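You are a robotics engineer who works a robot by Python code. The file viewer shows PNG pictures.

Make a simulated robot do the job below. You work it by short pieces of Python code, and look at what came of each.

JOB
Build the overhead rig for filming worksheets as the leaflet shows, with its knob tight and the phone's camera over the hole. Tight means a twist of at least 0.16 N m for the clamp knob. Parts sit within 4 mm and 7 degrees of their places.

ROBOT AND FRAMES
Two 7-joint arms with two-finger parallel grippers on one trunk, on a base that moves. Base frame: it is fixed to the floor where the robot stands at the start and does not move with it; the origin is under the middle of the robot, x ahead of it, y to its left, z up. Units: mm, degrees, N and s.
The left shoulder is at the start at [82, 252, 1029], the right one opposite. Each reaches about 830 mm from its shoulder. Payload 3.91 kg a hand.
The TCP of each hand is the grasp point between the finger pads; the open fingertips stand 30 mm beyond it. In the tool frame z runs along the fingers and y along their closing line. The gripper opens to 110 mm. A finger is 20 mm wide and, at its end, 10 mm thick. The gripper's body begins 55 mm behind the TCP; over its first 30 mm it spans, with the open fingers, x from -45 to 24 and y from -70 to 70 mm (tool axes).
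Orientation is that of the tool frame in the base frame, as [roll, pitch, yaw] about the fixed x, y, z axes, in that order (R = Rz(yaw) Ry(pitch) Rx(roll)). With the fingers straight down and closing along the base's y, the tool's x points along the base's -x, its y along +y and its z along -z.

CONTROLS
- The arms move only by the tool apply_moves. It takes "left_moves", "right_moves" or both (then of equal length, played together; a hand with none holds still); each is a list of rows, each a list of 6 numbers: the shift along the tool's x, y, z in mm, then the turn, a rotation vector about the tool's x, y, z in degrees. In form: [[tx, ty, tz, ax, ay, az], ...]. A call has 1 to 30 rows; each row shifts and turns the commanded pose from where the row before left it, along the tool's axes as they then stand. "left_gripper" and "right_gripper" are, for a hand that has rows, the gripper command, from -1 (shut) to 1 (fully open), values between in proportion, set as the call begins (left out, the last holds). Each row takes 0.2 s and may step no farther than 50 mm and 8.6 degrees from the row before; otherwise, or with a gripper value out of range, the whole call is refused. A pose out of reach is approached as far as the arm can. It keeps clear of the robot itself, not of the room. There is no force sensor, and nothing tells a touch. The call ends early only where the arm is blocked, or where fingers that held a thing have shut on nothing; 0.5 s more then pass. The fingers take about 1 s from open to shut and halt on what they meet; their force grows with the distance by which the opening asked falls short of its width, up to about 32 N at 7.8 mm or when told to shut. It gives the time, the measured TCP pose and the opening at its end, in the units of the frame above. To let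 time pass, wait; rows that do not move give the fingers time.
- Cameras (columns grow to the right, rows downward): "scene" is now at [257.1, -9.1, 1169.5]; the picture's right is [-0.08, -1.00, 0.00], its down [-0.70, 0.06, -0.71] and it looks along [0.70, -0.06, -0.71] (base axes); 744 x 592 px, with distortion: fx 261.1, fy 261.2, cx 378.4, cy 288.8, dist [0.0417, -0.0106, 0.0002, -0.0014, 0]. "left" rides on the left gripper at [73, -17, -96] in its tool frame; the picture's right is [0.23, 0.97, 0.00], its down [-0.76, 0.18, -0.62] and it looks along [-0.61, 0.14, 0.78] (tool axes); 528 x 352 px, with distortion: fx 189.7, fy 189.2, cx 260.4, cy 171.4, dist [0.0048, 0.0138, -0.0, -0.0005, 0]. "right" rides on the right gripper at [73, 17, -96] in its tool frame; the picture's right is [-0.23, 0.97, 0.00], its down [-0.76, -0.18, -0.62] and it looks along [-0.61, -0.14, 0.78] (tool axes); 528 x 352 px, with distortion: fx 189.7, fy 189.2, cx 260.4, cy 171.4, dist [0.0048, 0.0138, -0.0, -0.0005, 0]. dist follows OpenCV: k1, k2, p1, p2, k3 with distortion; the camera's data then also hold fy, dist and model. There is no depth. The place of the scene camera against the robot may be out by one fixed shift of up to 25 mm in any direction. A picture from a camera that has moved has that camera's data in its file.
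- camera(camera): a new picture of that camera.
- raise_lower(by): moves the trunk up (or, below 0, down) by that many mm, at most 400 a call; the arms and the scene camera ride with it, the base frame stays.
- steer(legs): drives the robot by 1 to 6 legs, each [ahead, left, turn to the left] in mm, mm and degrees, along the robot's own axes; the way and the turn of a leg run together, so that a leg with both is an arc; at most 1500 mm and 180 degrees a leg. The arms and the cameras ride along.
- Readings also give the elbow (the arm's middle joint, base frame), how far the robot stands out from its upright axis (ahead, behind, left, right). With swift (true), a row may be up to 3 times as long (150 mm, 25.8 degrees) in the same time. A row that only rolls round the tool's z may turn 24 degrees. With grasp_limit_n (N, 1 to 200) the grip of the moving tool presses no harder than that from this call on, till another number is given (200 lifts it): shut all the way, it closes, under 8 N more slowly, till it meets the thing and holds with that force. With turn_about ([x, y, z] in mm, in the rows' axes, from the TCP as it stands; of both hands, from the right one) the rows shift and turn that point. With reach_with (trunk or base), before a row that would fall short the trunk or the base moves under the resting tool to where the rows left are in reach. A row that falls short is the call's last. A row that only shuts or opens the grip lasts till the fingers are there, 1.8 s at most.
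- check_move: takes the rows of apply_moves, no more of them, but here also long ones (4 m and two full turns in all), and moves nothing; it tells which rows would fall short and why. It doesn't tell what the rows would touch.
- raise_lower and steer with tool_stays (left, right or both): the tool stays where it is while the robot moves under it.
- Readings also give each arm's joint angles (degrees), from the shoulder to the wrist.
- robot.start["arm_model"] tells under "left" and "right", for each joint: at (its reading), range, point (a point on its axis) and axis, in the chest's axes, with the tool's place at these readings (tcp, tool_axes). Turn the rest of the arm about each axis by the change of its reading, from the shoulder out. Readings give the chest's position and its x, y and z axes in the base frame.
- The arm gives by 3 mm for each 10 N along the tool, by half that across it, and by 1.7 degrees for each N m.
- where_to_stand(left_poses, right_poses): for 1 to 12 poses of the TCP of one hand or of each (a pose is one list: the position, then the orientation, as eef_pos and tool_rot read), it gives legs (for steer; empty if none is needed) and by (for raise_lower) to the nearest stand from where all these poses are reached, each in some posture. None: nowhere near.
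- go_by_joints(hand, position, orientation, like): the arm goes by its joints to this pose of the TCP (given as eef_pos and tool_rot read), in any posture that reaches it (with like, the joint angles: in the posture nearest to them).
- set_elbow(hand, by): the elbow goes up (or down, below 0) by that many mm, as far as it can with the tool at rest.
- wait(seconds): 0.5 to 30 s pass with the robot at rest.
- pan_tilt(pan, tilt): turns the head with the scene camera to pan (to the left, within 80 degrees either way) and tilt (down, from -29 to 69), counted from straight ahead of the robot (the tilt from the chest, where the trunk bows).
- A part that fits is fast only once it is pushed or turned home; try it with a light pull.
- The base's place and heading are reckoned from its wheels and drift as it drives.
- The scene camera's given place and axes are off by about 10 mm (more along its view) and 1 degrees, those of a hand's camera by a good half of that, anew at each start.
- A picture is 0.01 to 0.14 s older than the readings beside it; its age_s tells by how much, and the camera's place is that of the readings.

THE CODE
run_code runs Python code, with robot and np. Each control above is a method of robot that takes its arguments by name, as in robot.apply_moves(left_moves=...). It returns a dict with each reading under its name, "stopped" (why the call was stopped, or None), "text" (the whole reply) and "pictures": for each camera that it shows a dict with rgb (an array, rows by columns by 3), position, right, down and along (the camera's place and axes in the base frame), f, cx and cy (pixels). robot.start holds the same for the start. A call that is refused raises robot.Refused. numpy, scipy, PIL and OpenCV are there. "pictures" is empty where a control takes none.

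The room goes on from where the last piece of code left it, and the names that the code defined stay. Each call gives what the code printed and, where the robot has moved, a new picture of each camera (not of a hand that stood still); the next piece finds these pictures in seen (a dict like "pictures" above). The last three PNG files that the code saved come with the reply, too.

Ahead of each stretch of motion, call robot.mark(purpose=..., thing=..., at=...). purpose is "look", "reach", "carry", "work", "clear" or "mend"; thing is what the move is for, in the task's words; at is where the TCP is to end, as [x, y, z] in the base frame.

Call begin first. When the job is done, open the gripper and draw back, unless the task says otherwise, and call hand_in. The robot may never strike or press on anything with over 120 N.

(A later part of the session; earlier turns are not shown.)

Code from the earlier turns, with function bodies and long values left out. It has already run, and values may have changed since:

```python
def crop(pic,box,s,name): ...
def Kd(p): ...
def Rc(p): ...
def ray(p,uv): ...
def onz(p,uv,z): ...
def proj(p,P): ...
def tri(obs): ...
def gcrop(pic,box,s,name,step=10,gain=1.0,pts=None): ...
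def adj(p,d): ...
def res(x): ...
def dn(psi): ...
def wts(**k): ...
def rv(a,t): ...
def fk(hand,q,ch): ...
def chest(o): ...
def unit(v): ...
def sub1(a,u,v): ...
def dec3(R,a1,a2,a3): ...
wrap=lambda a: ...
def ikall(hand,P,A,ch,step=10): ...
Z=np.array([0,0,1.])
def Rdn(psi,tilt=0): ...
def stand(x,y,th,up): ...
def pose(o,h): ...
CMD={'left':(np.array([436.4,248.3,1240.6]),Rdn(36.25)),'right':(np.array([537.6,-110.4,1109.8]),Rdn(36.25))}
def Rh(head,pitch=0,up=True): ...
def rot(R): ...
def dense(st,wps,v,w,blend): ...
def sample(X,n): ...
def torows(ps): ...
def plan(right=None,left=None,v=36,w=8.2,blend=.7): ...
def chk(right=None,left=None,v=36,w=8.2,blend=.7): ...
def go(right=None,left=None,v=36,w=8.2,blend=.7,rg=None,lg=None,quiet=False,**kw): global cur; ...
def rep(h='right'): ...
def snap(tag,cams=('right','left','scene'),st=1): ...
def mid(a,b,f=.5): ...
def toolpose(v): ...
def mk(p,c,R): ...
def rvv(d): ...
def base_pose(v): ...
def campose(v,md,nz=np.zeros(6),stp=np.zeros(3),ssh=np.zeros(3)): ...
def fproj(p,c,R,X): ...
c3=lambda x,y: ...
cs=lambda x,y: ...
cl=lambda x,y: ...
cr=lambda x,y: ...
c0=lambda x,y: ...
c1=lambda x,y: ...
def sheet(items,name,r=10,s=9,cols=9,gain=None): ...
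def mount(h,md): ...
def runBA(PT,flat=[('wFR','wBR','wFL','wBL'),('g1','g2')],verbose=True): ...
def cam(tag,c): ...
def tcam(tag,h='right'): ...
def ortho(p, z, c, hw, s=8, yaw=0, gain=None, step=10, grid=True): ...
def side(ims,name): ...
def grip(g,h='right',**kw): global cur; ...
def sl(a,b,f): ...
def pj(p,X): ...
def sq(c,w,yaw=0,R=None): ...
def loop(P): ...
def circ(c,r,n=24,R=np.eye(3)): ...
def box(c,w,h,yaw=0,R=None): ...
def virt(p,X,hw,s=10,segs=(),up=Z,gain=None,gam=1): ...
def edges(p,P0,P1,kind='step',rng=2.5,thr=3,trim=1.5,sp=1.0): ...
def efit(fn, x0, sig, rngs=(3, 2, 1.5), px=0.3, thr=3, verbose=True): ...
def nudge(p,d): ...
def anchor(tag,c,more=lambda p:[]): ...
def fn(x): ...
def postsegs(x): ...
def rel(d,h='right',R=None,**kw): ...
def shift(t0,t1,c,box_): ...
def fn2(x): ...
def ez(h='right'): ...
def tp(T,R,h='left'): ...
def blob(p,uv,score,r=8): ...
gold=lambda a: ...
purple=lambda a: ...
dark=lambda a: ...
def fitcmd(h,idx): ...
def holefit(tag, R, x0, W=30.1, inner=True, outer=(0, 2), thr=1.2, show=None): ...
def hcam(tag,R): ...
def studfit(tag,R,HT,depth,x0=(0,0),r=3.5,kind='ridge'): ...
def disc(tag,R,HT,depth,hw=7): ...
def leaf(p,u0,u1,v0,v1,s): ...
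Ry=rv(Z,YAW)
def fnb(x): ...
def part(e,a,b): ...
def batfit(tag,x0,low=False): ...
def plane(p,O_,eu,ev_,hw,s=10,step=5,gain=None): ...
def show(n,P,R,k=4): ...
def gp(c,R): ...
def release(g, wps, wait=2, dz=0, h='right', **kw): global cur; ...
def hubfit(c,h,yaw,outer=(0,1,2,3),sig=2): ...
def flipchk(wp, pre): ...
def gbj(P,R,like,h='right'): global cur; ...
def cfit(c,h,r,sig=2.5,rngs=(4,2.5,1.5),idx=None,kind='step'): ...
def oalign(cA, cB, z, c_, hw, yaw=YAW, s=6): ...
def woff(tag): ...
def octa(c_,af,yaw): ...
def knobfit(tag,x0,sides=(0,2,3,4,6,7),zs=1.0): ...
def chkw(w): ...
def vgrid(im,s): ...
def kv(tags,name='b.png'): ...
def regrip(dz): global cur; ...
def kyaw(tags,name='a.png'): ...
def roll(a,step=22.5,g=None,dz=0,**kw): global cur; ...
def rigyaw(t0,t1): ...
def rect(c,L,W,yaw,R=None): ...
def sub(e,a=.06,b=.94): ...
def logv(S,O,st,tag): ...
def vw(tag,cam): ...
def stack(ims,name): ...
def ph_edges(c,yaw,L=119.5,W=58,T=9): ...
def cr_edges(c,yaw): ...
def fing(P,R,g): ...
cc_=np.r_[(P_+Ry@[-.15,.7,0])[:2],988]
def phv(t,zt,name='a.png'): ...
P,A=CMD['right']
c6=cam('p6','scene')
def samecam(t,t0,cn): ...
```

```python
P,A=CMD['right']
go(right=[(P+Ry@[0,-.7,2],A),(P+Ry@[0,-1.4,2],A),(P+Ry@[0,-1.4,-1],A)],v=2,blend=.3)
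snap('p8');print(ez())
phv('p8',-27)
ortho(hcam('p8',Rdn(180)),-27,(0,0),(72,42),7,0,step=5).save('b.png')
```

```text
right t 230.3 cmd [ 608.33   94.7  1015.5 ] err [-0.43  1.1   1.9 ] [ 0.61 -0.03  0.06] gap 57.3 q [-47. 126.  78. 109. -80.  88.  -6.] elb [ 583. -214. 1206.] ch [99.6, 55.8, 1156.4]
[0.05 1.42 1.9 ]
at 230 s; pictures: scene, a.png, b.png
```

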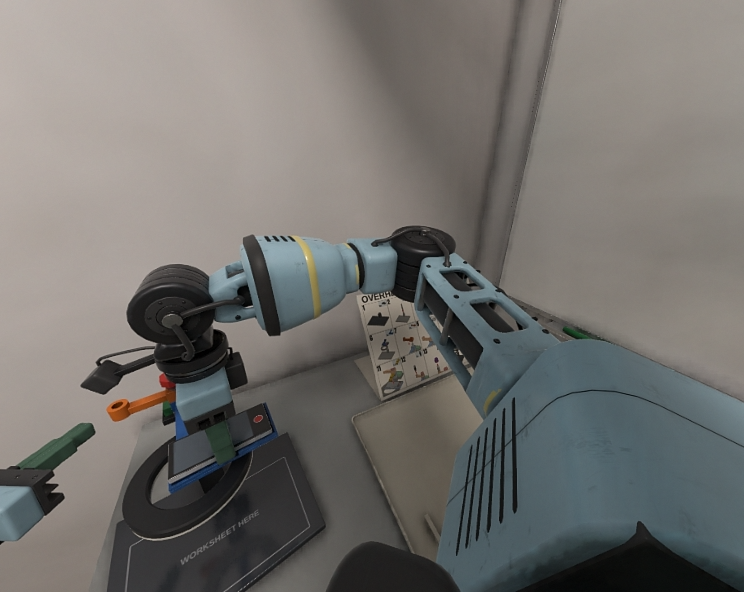

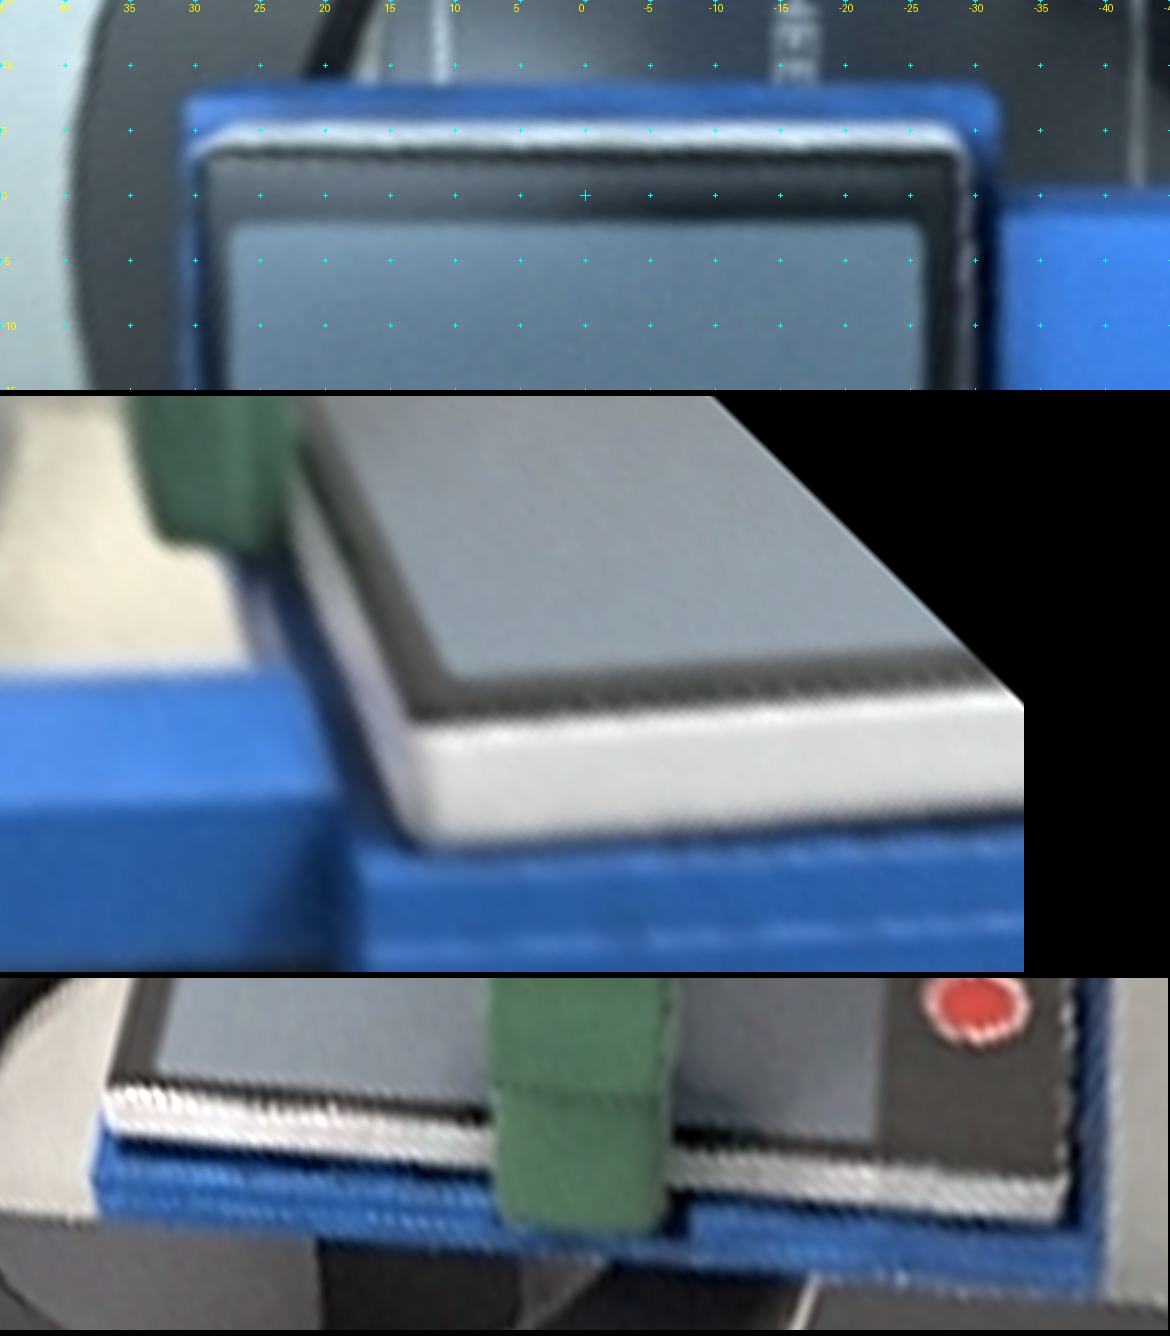

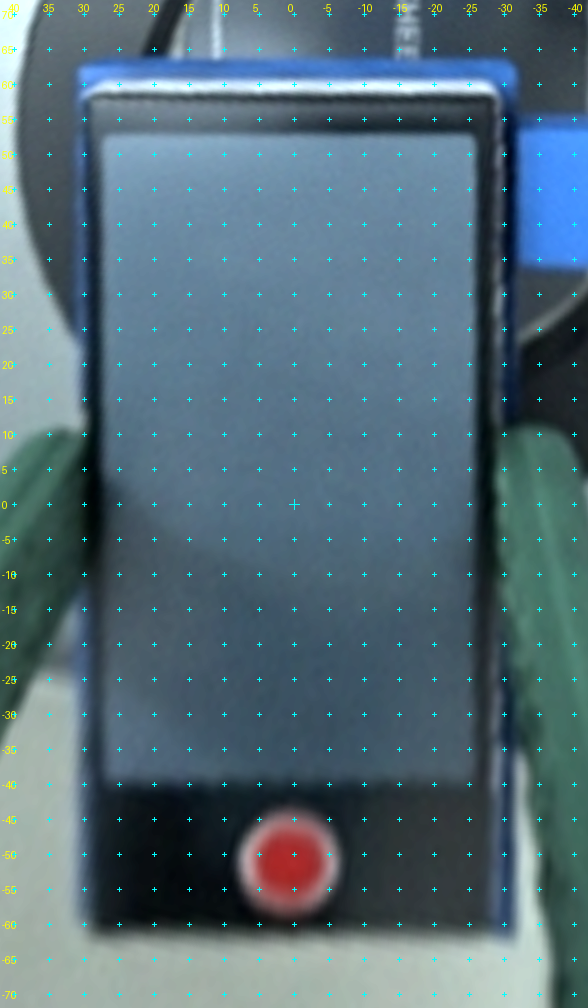

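```python
P,A=CMD['right']
Rd=rv(Ry[:,1],-1.7)
robot.mark(purpose='mend',thing='phone',at=[608.,93.5,1012.])
go(right=[(P+[0,0,5],A),(P+Ry@[-.9+.2,-1.0,6.5],Rd@A)],v=3,blend=.3)
snap('p9');print(ez())
phv('p9',-33)
ortho(hcam('p9',Rdn(180)),-33,(0,0),(72,42),7,0,step=5).save('b.png')
```

```text
right t 231.1 cmd [ 607.74   93.63 1022.  ] err [-1.04 -0.43 -0.5 ] [ 0.29  0.13 -0.04] gap 57.3 q [-46. 126.  78. 110. -80.  88.  -5.] elb [ 580. -216. 1211.] ch [99.8, 55.7, 1156.4]
[-0.45  0.2  -0.44]
at 231 s; pictures: scene, right, a.png, b.png
```

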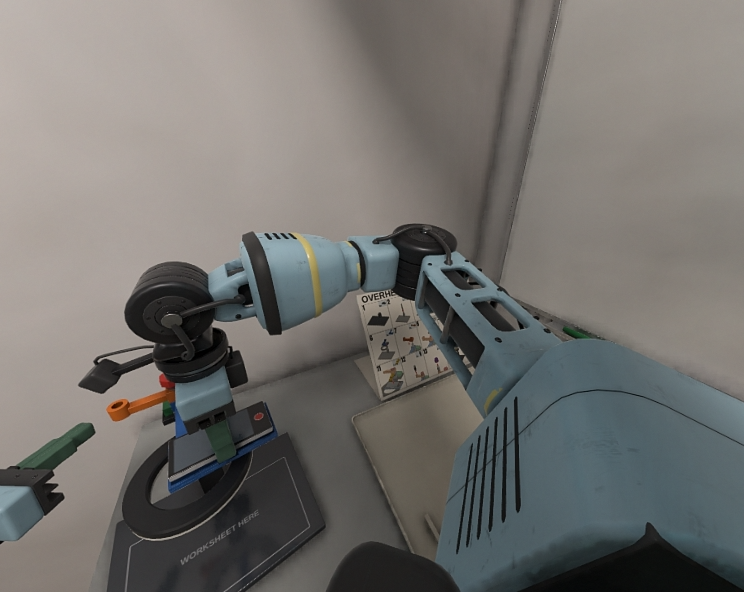

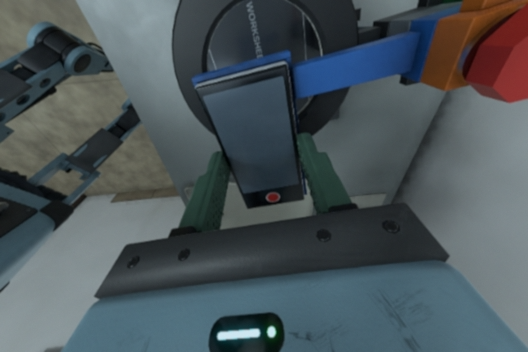

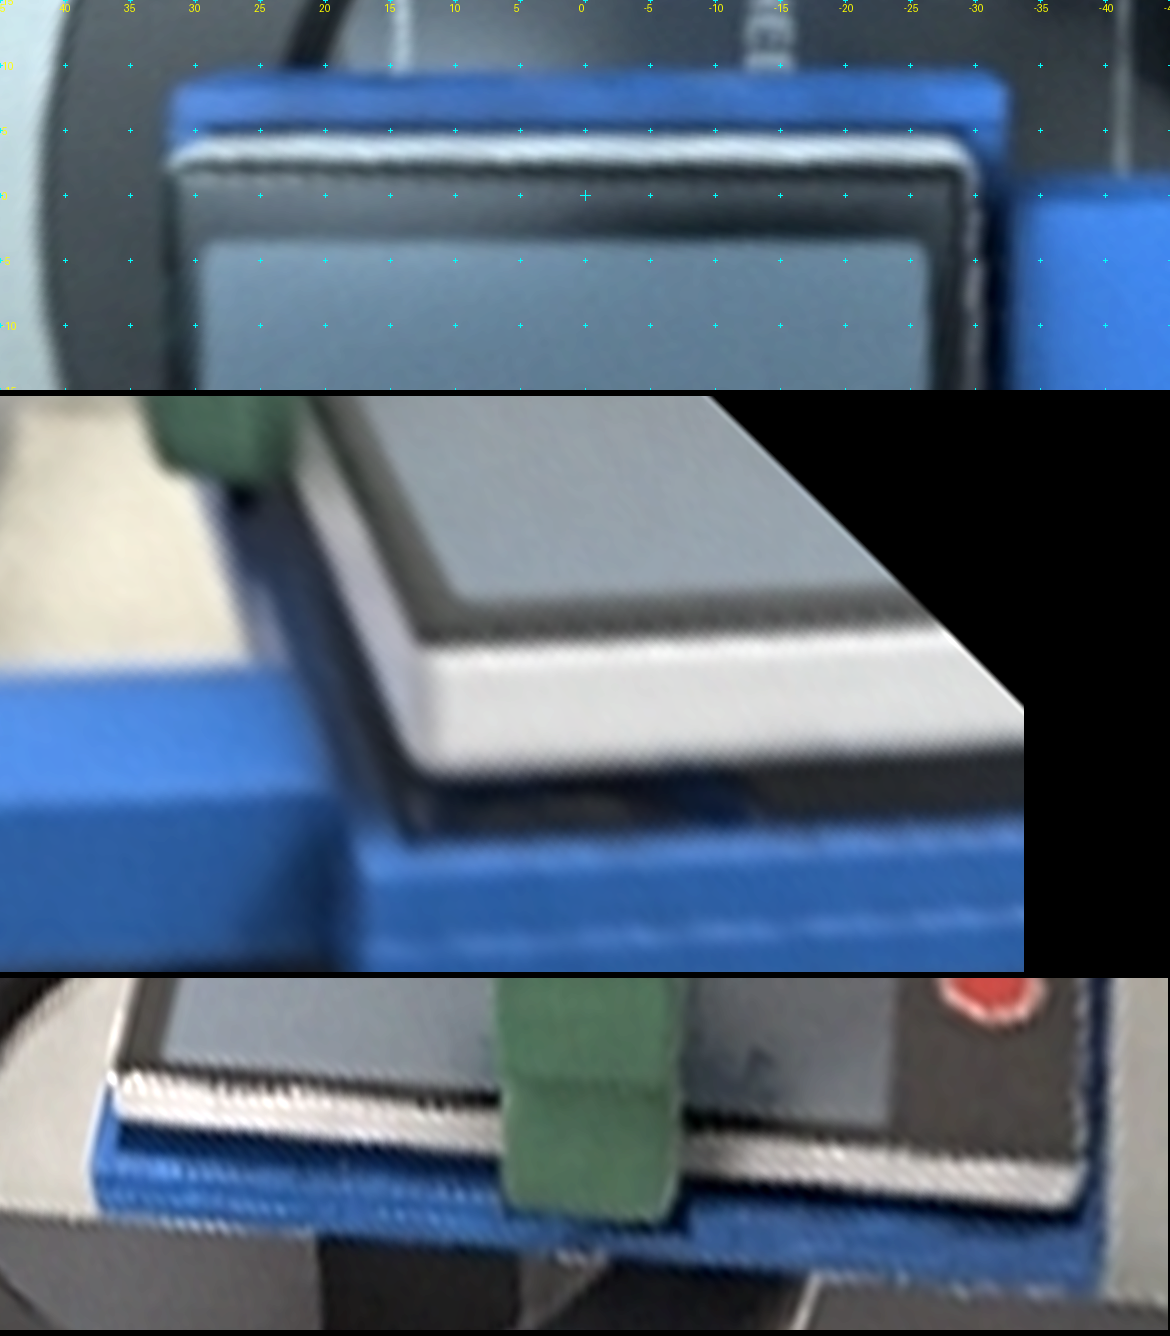

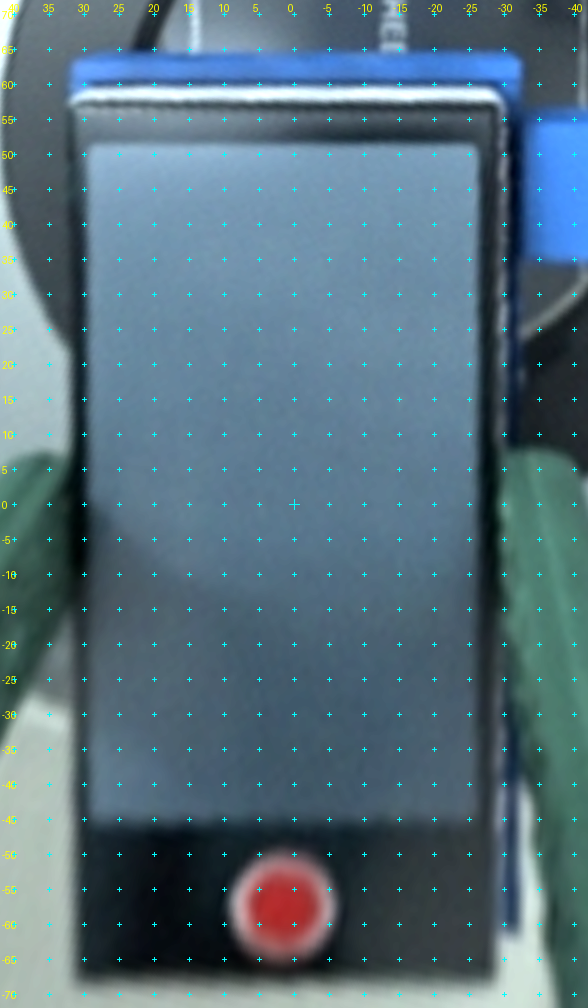

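```python
robot.mark(purpose='carry',thing='phone',at=[607.8,93.3,1013.])
rel(Ry@[0,-.3,-7],v=3)
snap('p10');print(ez())
phv('p10',-27)
```

```text
right t 232.0 cmd [ 607.78   93.33 1015.  ] err [-0.28 -0.03 -1.3 ] [ 0.29  0.13 -0.04] gap 57.3 q [-46. 126.  77. 110. -81.  88.  -5.] elb [ 580. -215. 1210.] ch [100.0, 55.9, 1156.4]
[ 0.32  0.4  -0.84]
at 232 s; pictures: scene, right, a.png
```

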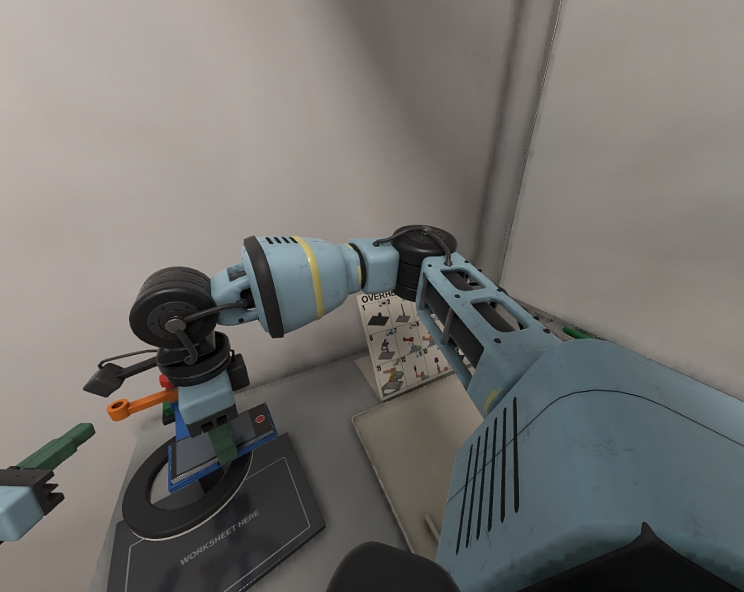

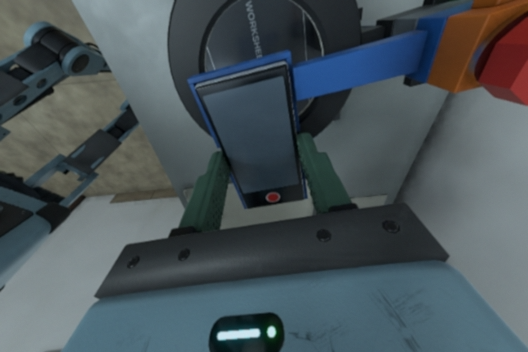

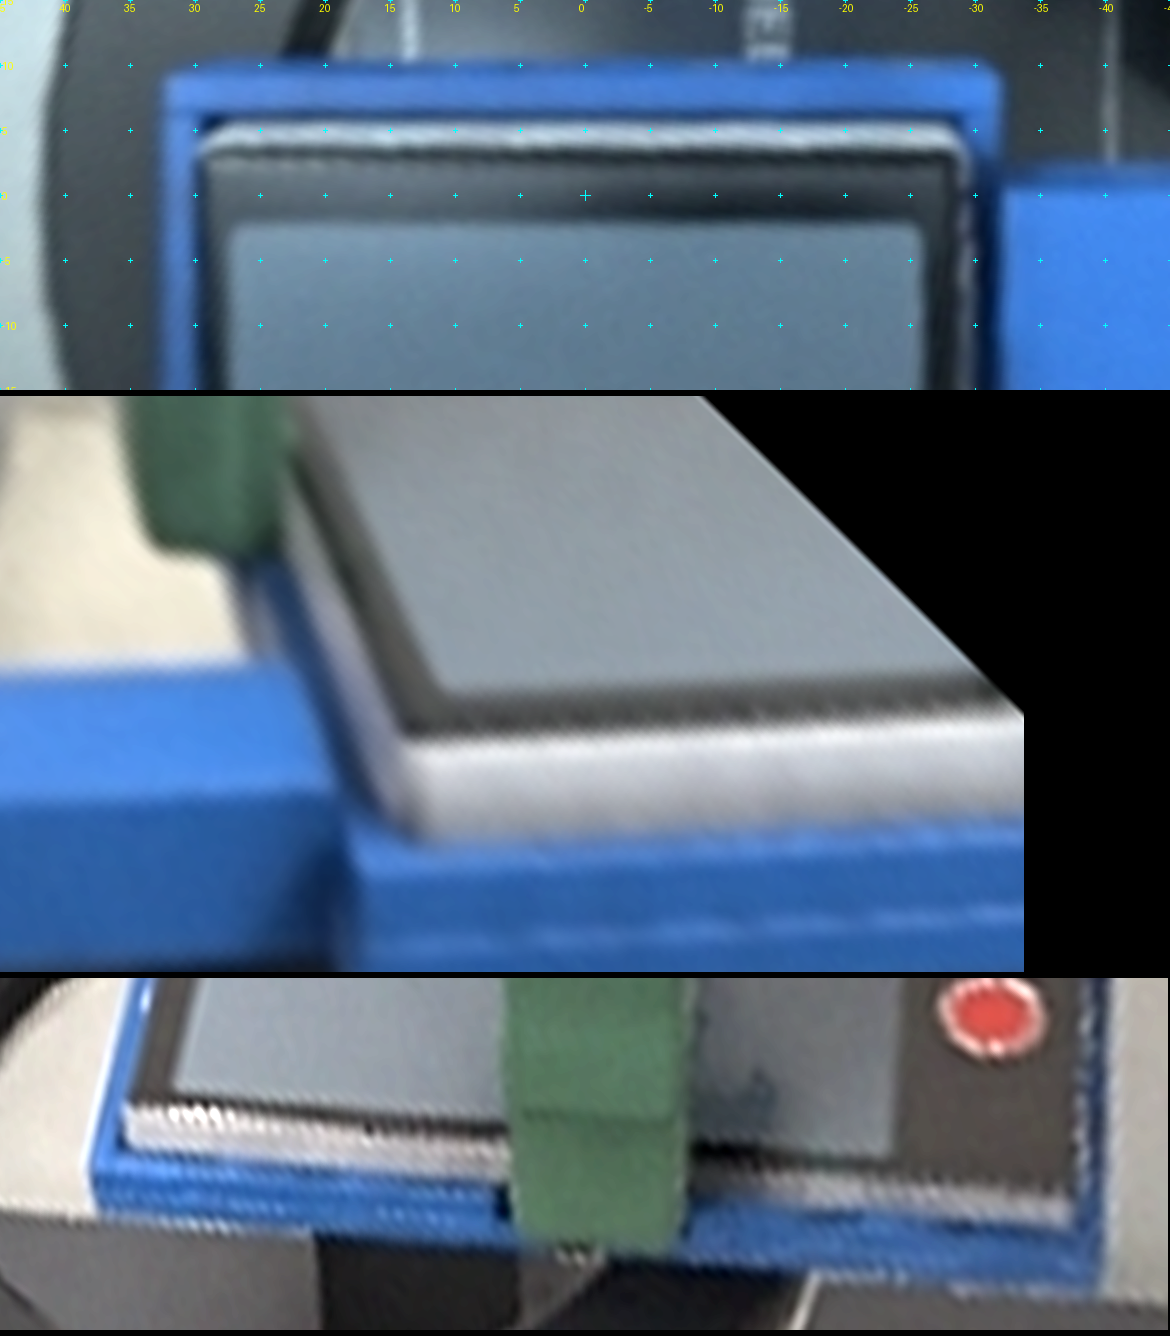

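```python
rel([0,0,-3.8],v=3)
snap('p11');print(ez())
phv('p11',-25)
```

```text
right t 232.8 cmd [ 607.78   93.33 1011.2 ] err [-0.98  0.47  0.9 ] [-0.1  -0.01 -0.04] gap 57.3 q [-46. 126.  77. 111. -81.  88.  -5.] elb [ 580. -215. 1208.] ch [99.7, 55.8, 1156.5]
[-0.26  0.68  0.95]
at 233 s; pictures: scene, a.png
```

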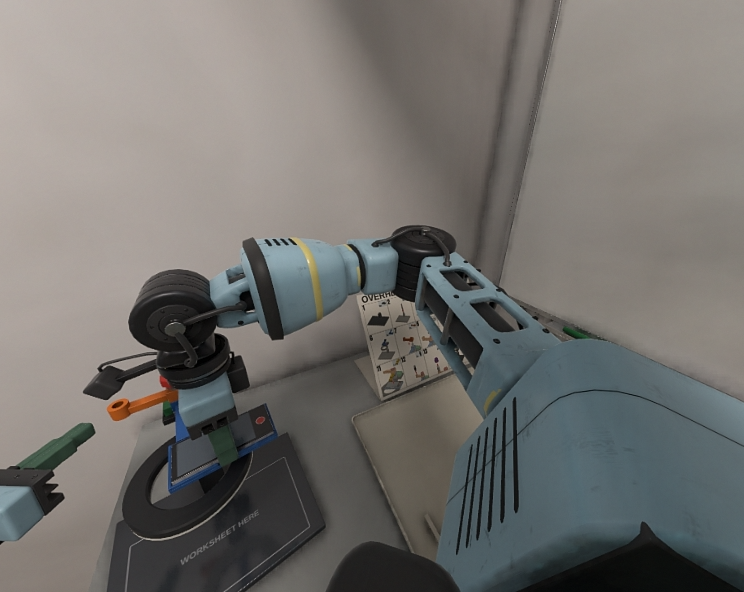

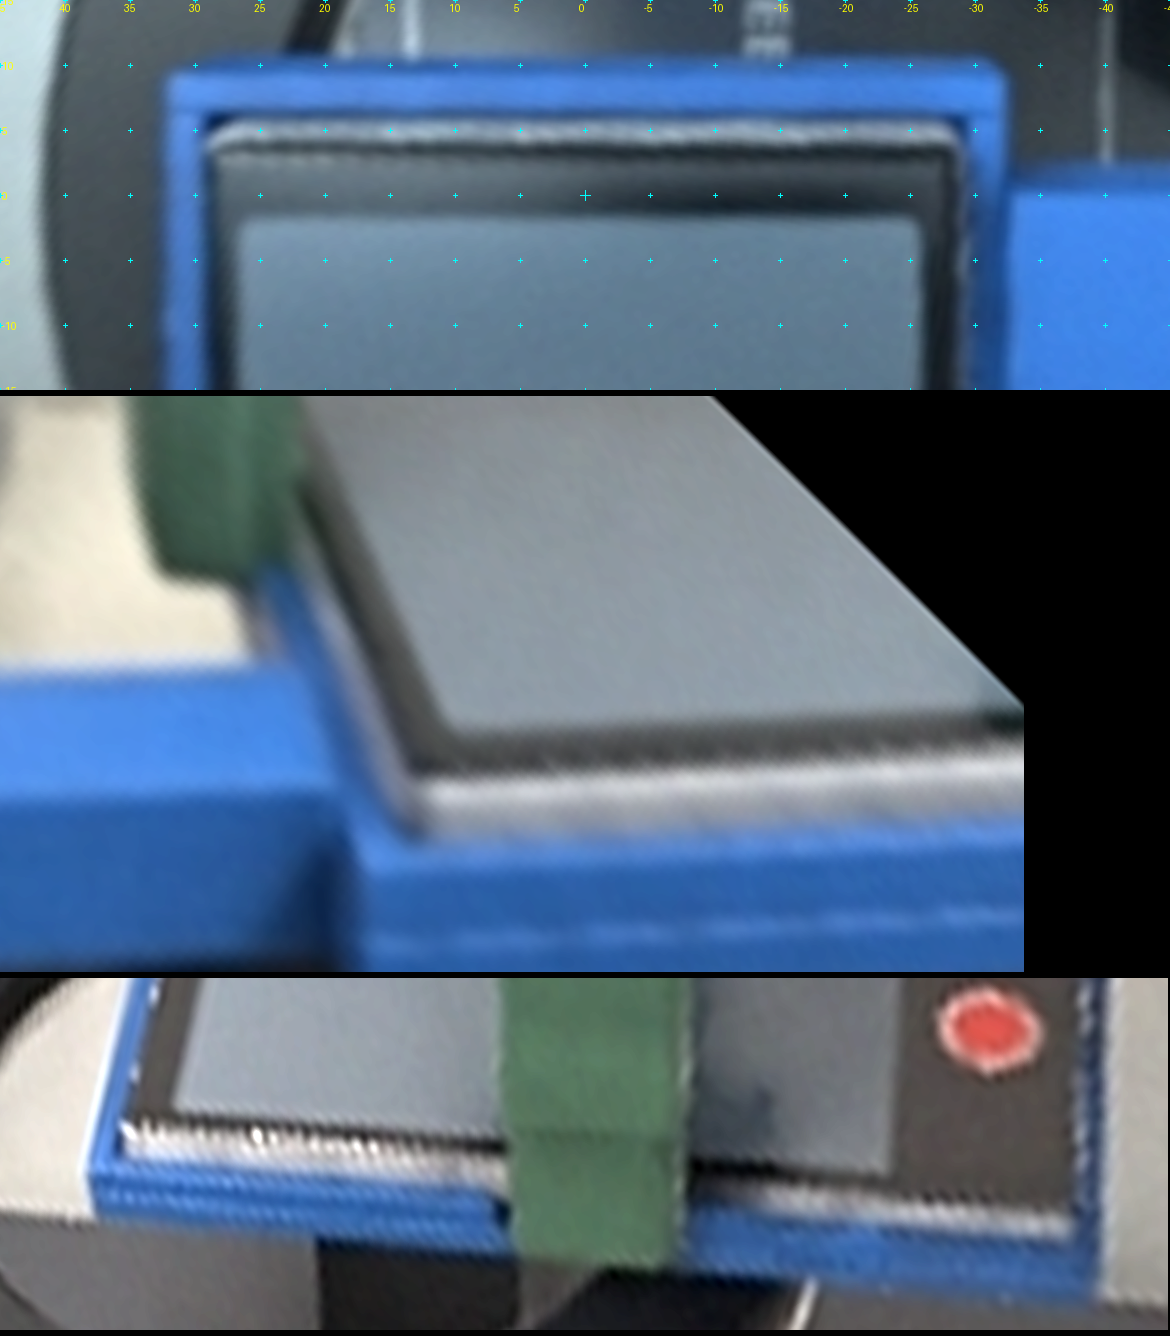

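```python
CL=np.array([484,-477,765.])
side([virt(cam('p2','right'),CL,(40,45),11,up=np.array([1.,0,0]),gam=.7),virt(cam('p3','right'),CL,(40,45),11,up=np.array([1.,0,0]),gam=.7)],'a.png')
ims=[]
for t in ['s0','s1','s2','s3','s4']:
    for cn in ['scene','right']:
        c=cam(t,cn);u=pj(c,CL[None])[0];d=(CL-c['position'])
        if d@c['along']>0 and 0<u[0]<c['rgb'].shape[1] and 0<u[1]<c['rgb'].shape[0]:
            print(t,cn,u,c['position'],np.linalg.norm(d));ims.append(virt(c,[450,-450,775],(120,80),2.5))
stack(ims[:6],'b.png')
```

```text
s0 scene [634.83 353.65] [ 263.99  -12.99 1172.55] 655.596960073038
s0 right [238.6  176.95] [ 222.91 -371.26 1090.1 ] 430.1606541035012
s1 scene [580.42 369.42] [ 225.64  -13.69 1300.09] 753.4787877407864
s1 right [242.02 148.84] [ 223.39 -371.7  1209.86] 526.214749600745
s2 scene [521.77 435.33] [ 275.47   25.59 1342.52] 793.4782656424106
s3 scene [522.86 436.04] [ 276.01   26.16 1341.27] 792.7895700947818
s4 scene [522.83 436.01] [ 276.01   25.96 1341.27] 792.6622809859838
at 233 s; pictures: a.png
```

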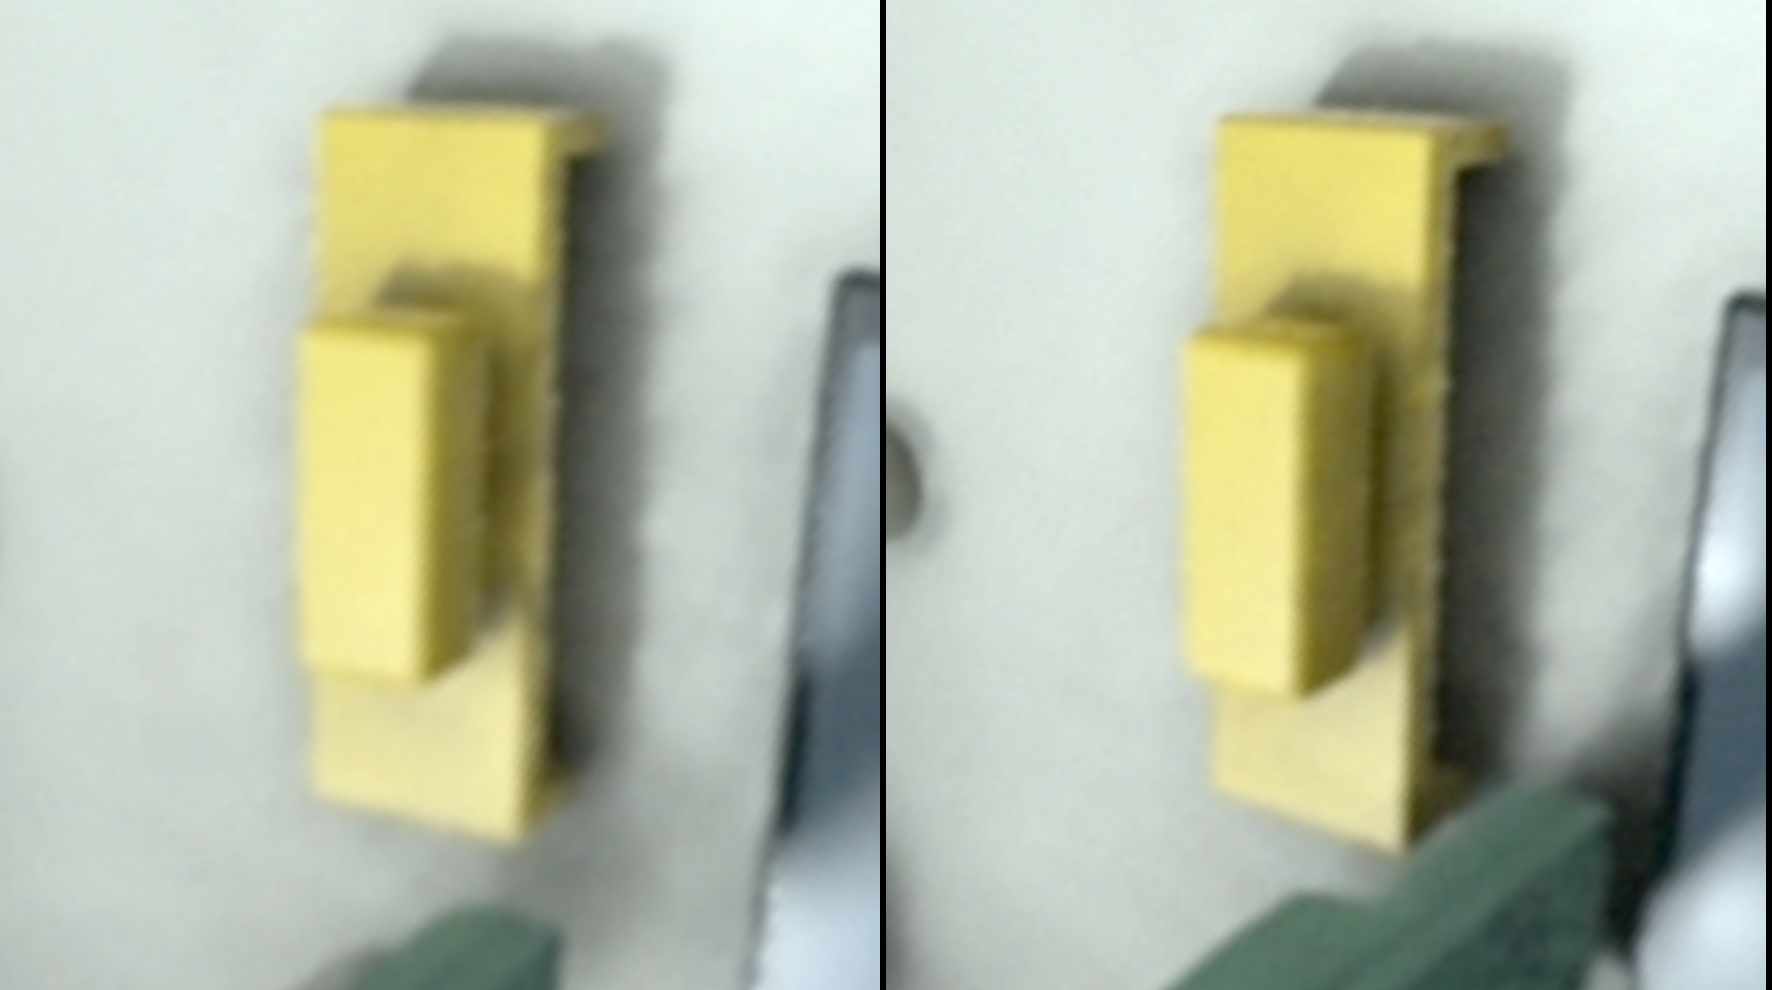

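```python
def clip_e(x,vis=True):
    cx,cy,yaw,L,W,zt,Lh,Wh,zh,zf=x;R=rv(Z,yaw);f=lambda a,b,z:np.array([cx,cy,0])+R@[a,b,z]
    top=loop([f(L/2,W/2,zt),f(-L/2,W/2,zt),f(-L/2,-W/2,zt),f(L/2,-W/2,zt)])
    hd=loop([f(Lh/2,Wh/2,zh),f(-Lh/2,Wh/2,zh),f(-Lh/2,-Wh/2,zh),f(Lh/2,-Wh/2,zh)])
    e=[sub(top[0],.03,.25),sub(top[0],.87,.98),sub(top[1]),sub(top[2],.02,.25),sub(top[2],.78,.98),sub(top[3])]+[sub(h,.12,.88) for h in hd]
    e+=[(f(L/2,-W/2,zf),f(L/2-3,-W/2,zf)),sub((f(-Lh/2,-Wh/2,zt),f(Lh/2,-Wh/2,zt)),.15,.85)]
    return e
cs=[cam('p2','right'),cam('p3','right')]
xc=efit(lambda x:[(c,*e,'step') for c in cs for e in clip_e(x)],[485,-476.5,-1.5,66,22,765,30,12,777,754],[2,2,2,2,2,1,2,2,2,.5],rngs=(3,2,1.5,1.2))
side([virt(c,CL,(40,45),10,[clip_e(xc)],up=np.array([1.,0,0]),gam=.7) for c in cs],'a.png')
```

```text
fit [ 484.29 -474.15   -1.5    68.09   22.61  763.35   29.93   12.57  774.33  749.3 ] sd [0.09 0.15 0.06 0.16 0.06 0.22 0.18 0.05 0.21 0.35] rms 0.38 [(20, -0.1), (5, -0.2), (17, 1.0), (14, 0.2), (16, 0.2), (18, -0.7), (28, -0.2), (8, 0.3), (28, 0.0), (9, -0.7), (2, 0.5), (24, 0.1), (25, 0.1), (6, 0.0), (20, -0.4), (16, -0.1), (23, -0.0), (14, 0.2), (33, 0.1), (6, -1.3), (33, 0.1), (11, 0.5), (3, -0.0), (28, -0.1)]
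at 233 s; pictures: a.png
```

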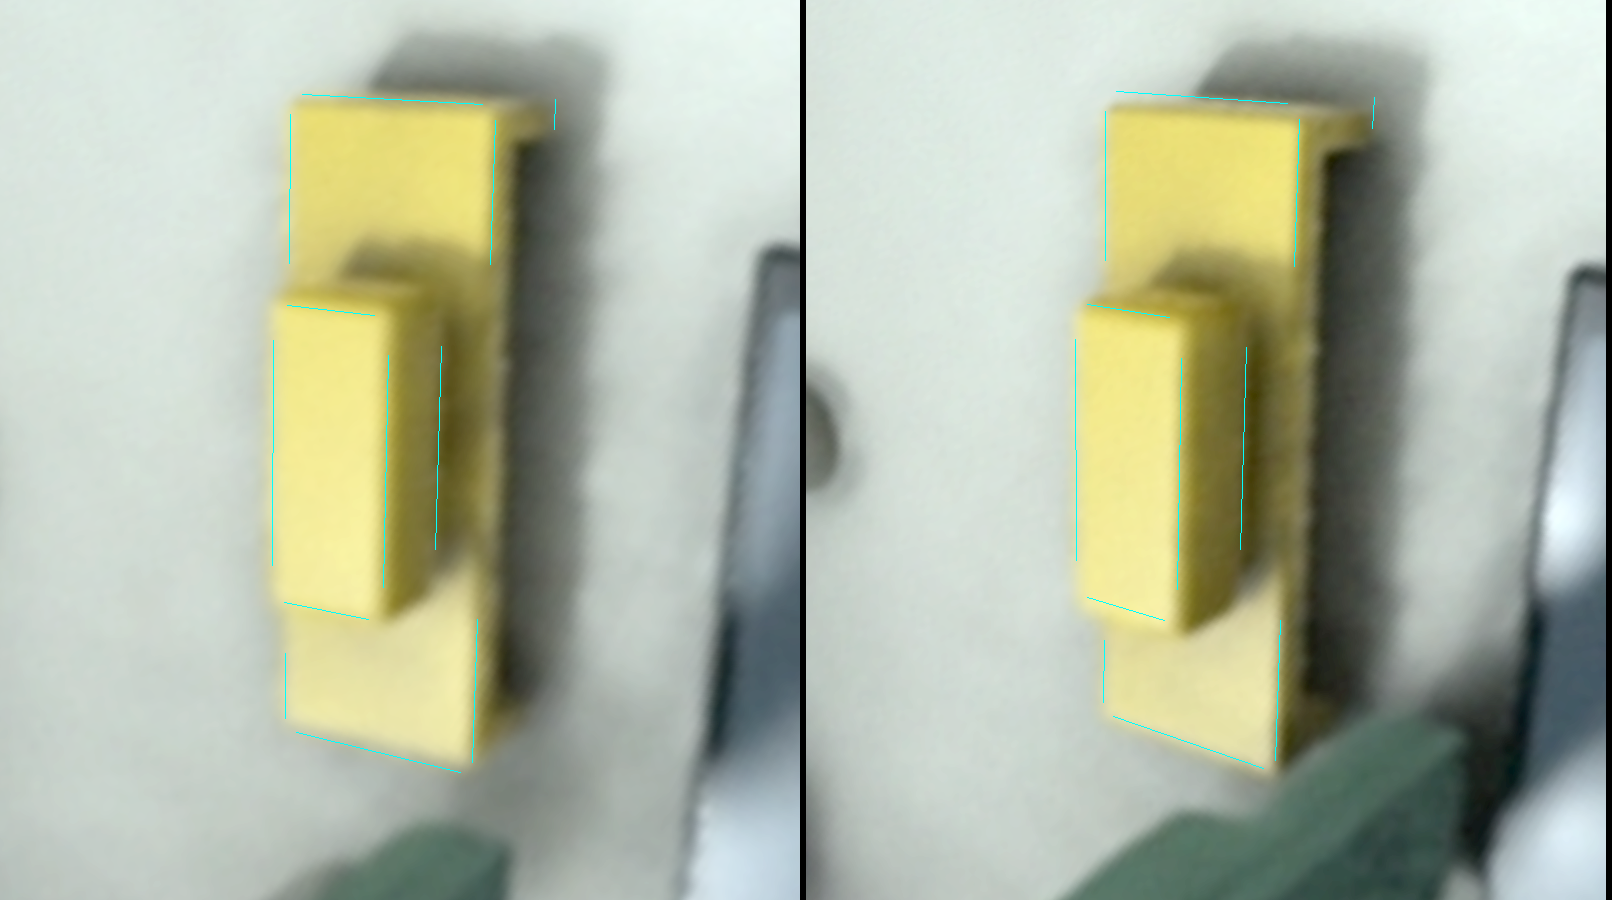

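```python
P,A=CMD['right'];PPH=(P.copy(),A.copy())
robot.mark(purpose='clear',thing='phone',at=[float(v) for v in P-A[:,2]*28])
ok=release(66,[(P-A[:,2]*28,A)],wait=3,dz=1,v=14)
snap('p12')
Rc_=Rdn(268.5)
w3=[([598,30,1055],Rdn(275)),([545,-290,990],Rdn(271)),([487,-472,875],Rc_),([485.3,-476.5,826],Rc_)]
chk(right=w3)
phv('p12',-52)
```

```text
right t 234.5 cmd [ 606.95   93.24 1039.19] err [-1.95  0.16 -0.19] [-0.   -0.   -0.04] gap 66.3 q [-44. 126.  79. 110. -79.  91.  -5.] elb [ 579. -217. 1216.] ch [99.9, 55.8, 1156.9]
20 every row is in reach
at 234 s; pictures: scene, right, a.png
```

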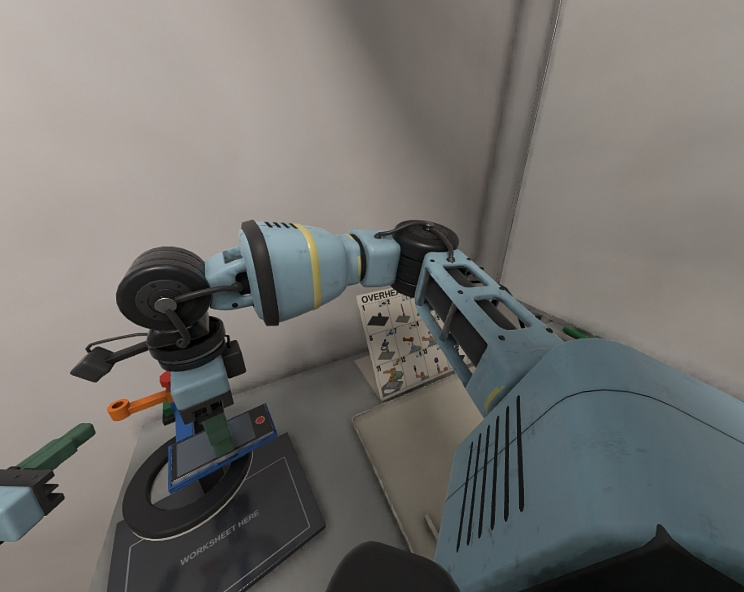

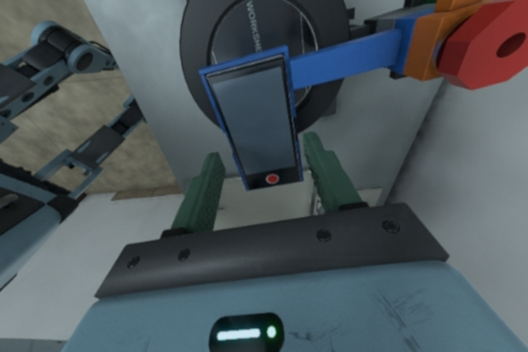

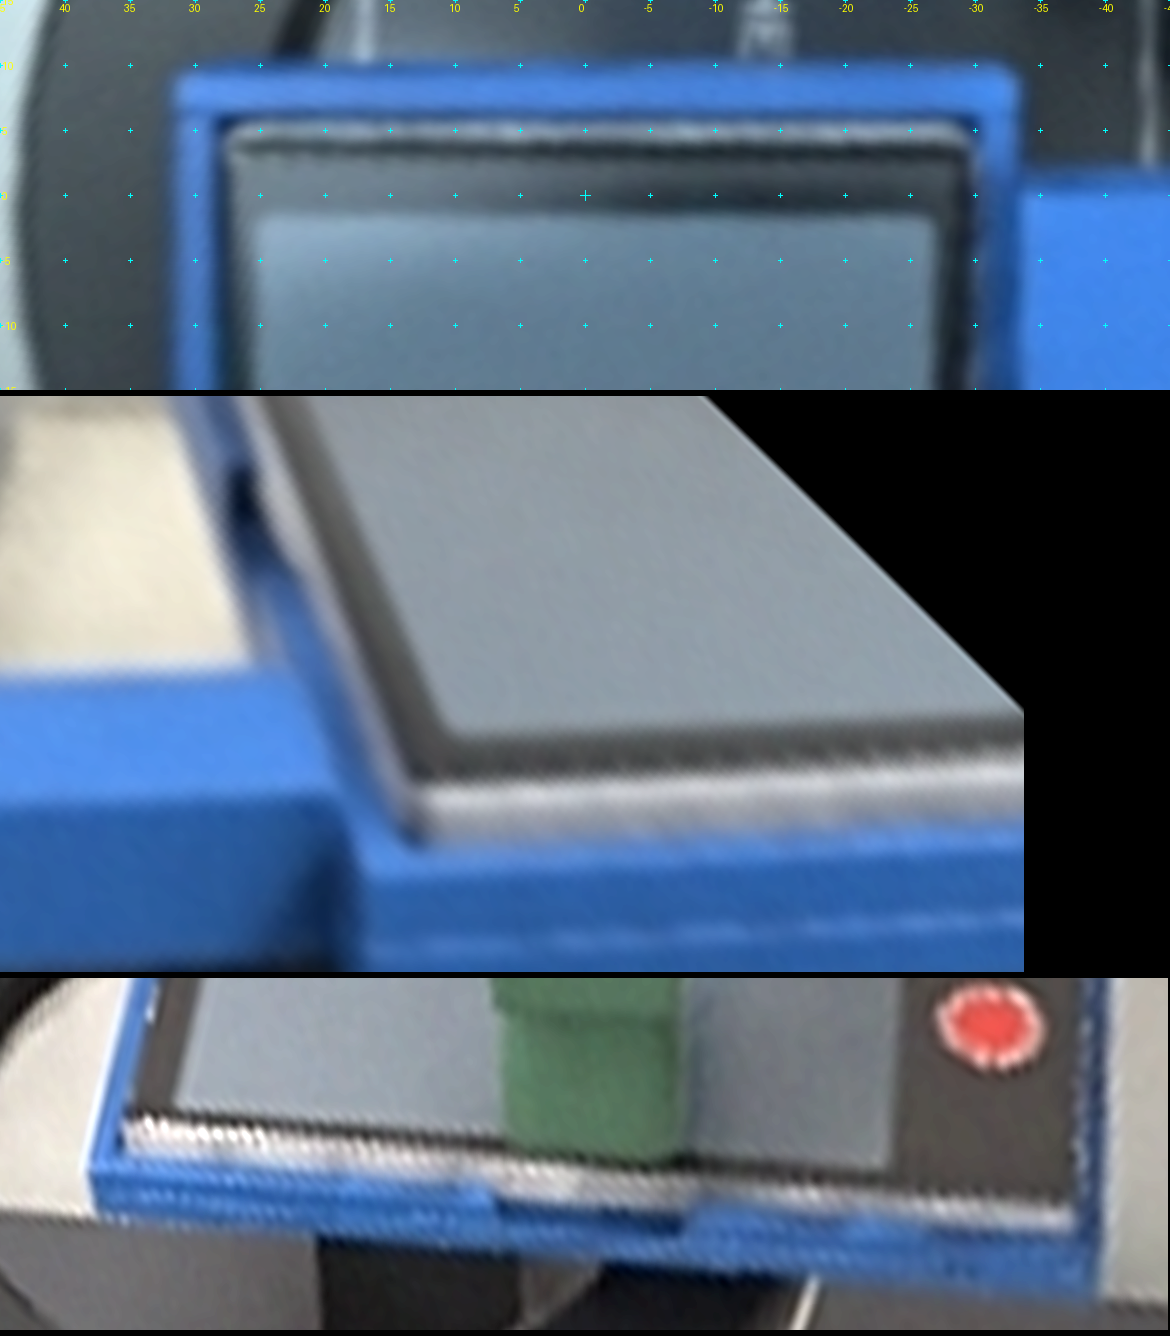

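```python
robot.mark(purpose='reach',thing='yellow clip',at=[485.3,-476.5,799.])
go(right=w3,rg=44)
snap('c0');print(ez())
c=cam('c0','right')
side([ortho(c,767,(485.3,-476.5),(45,30),10,-1.5,step=5),ortho(c,778,(485.3,-476.5),(45,30),10,-1.5,step=5),ortho(c,754,(485.3,-476.5),(45,30),10,-1.5,step=5)],'a.png')
side([virt(c,[419,-464,790],(40,55),8),virt(c,[405,-372,775],(40,55),8)],'b.png')
```

```text
right t 239.0 cmd [ 485.3 -476.5  826. ] err [-0.1  0.2 -1.9] [0.11 0.2  0.  ] gap 44.3 q [ -43.   31.   69.  108. -110.   87.  -90.] elb [ 181. -444. 1041.] ch [98.6, 54.1, 1157.1]
[-0.06  0.15 -1.79]
at 239 s; pictures: scene, right, a.png, b.png
```

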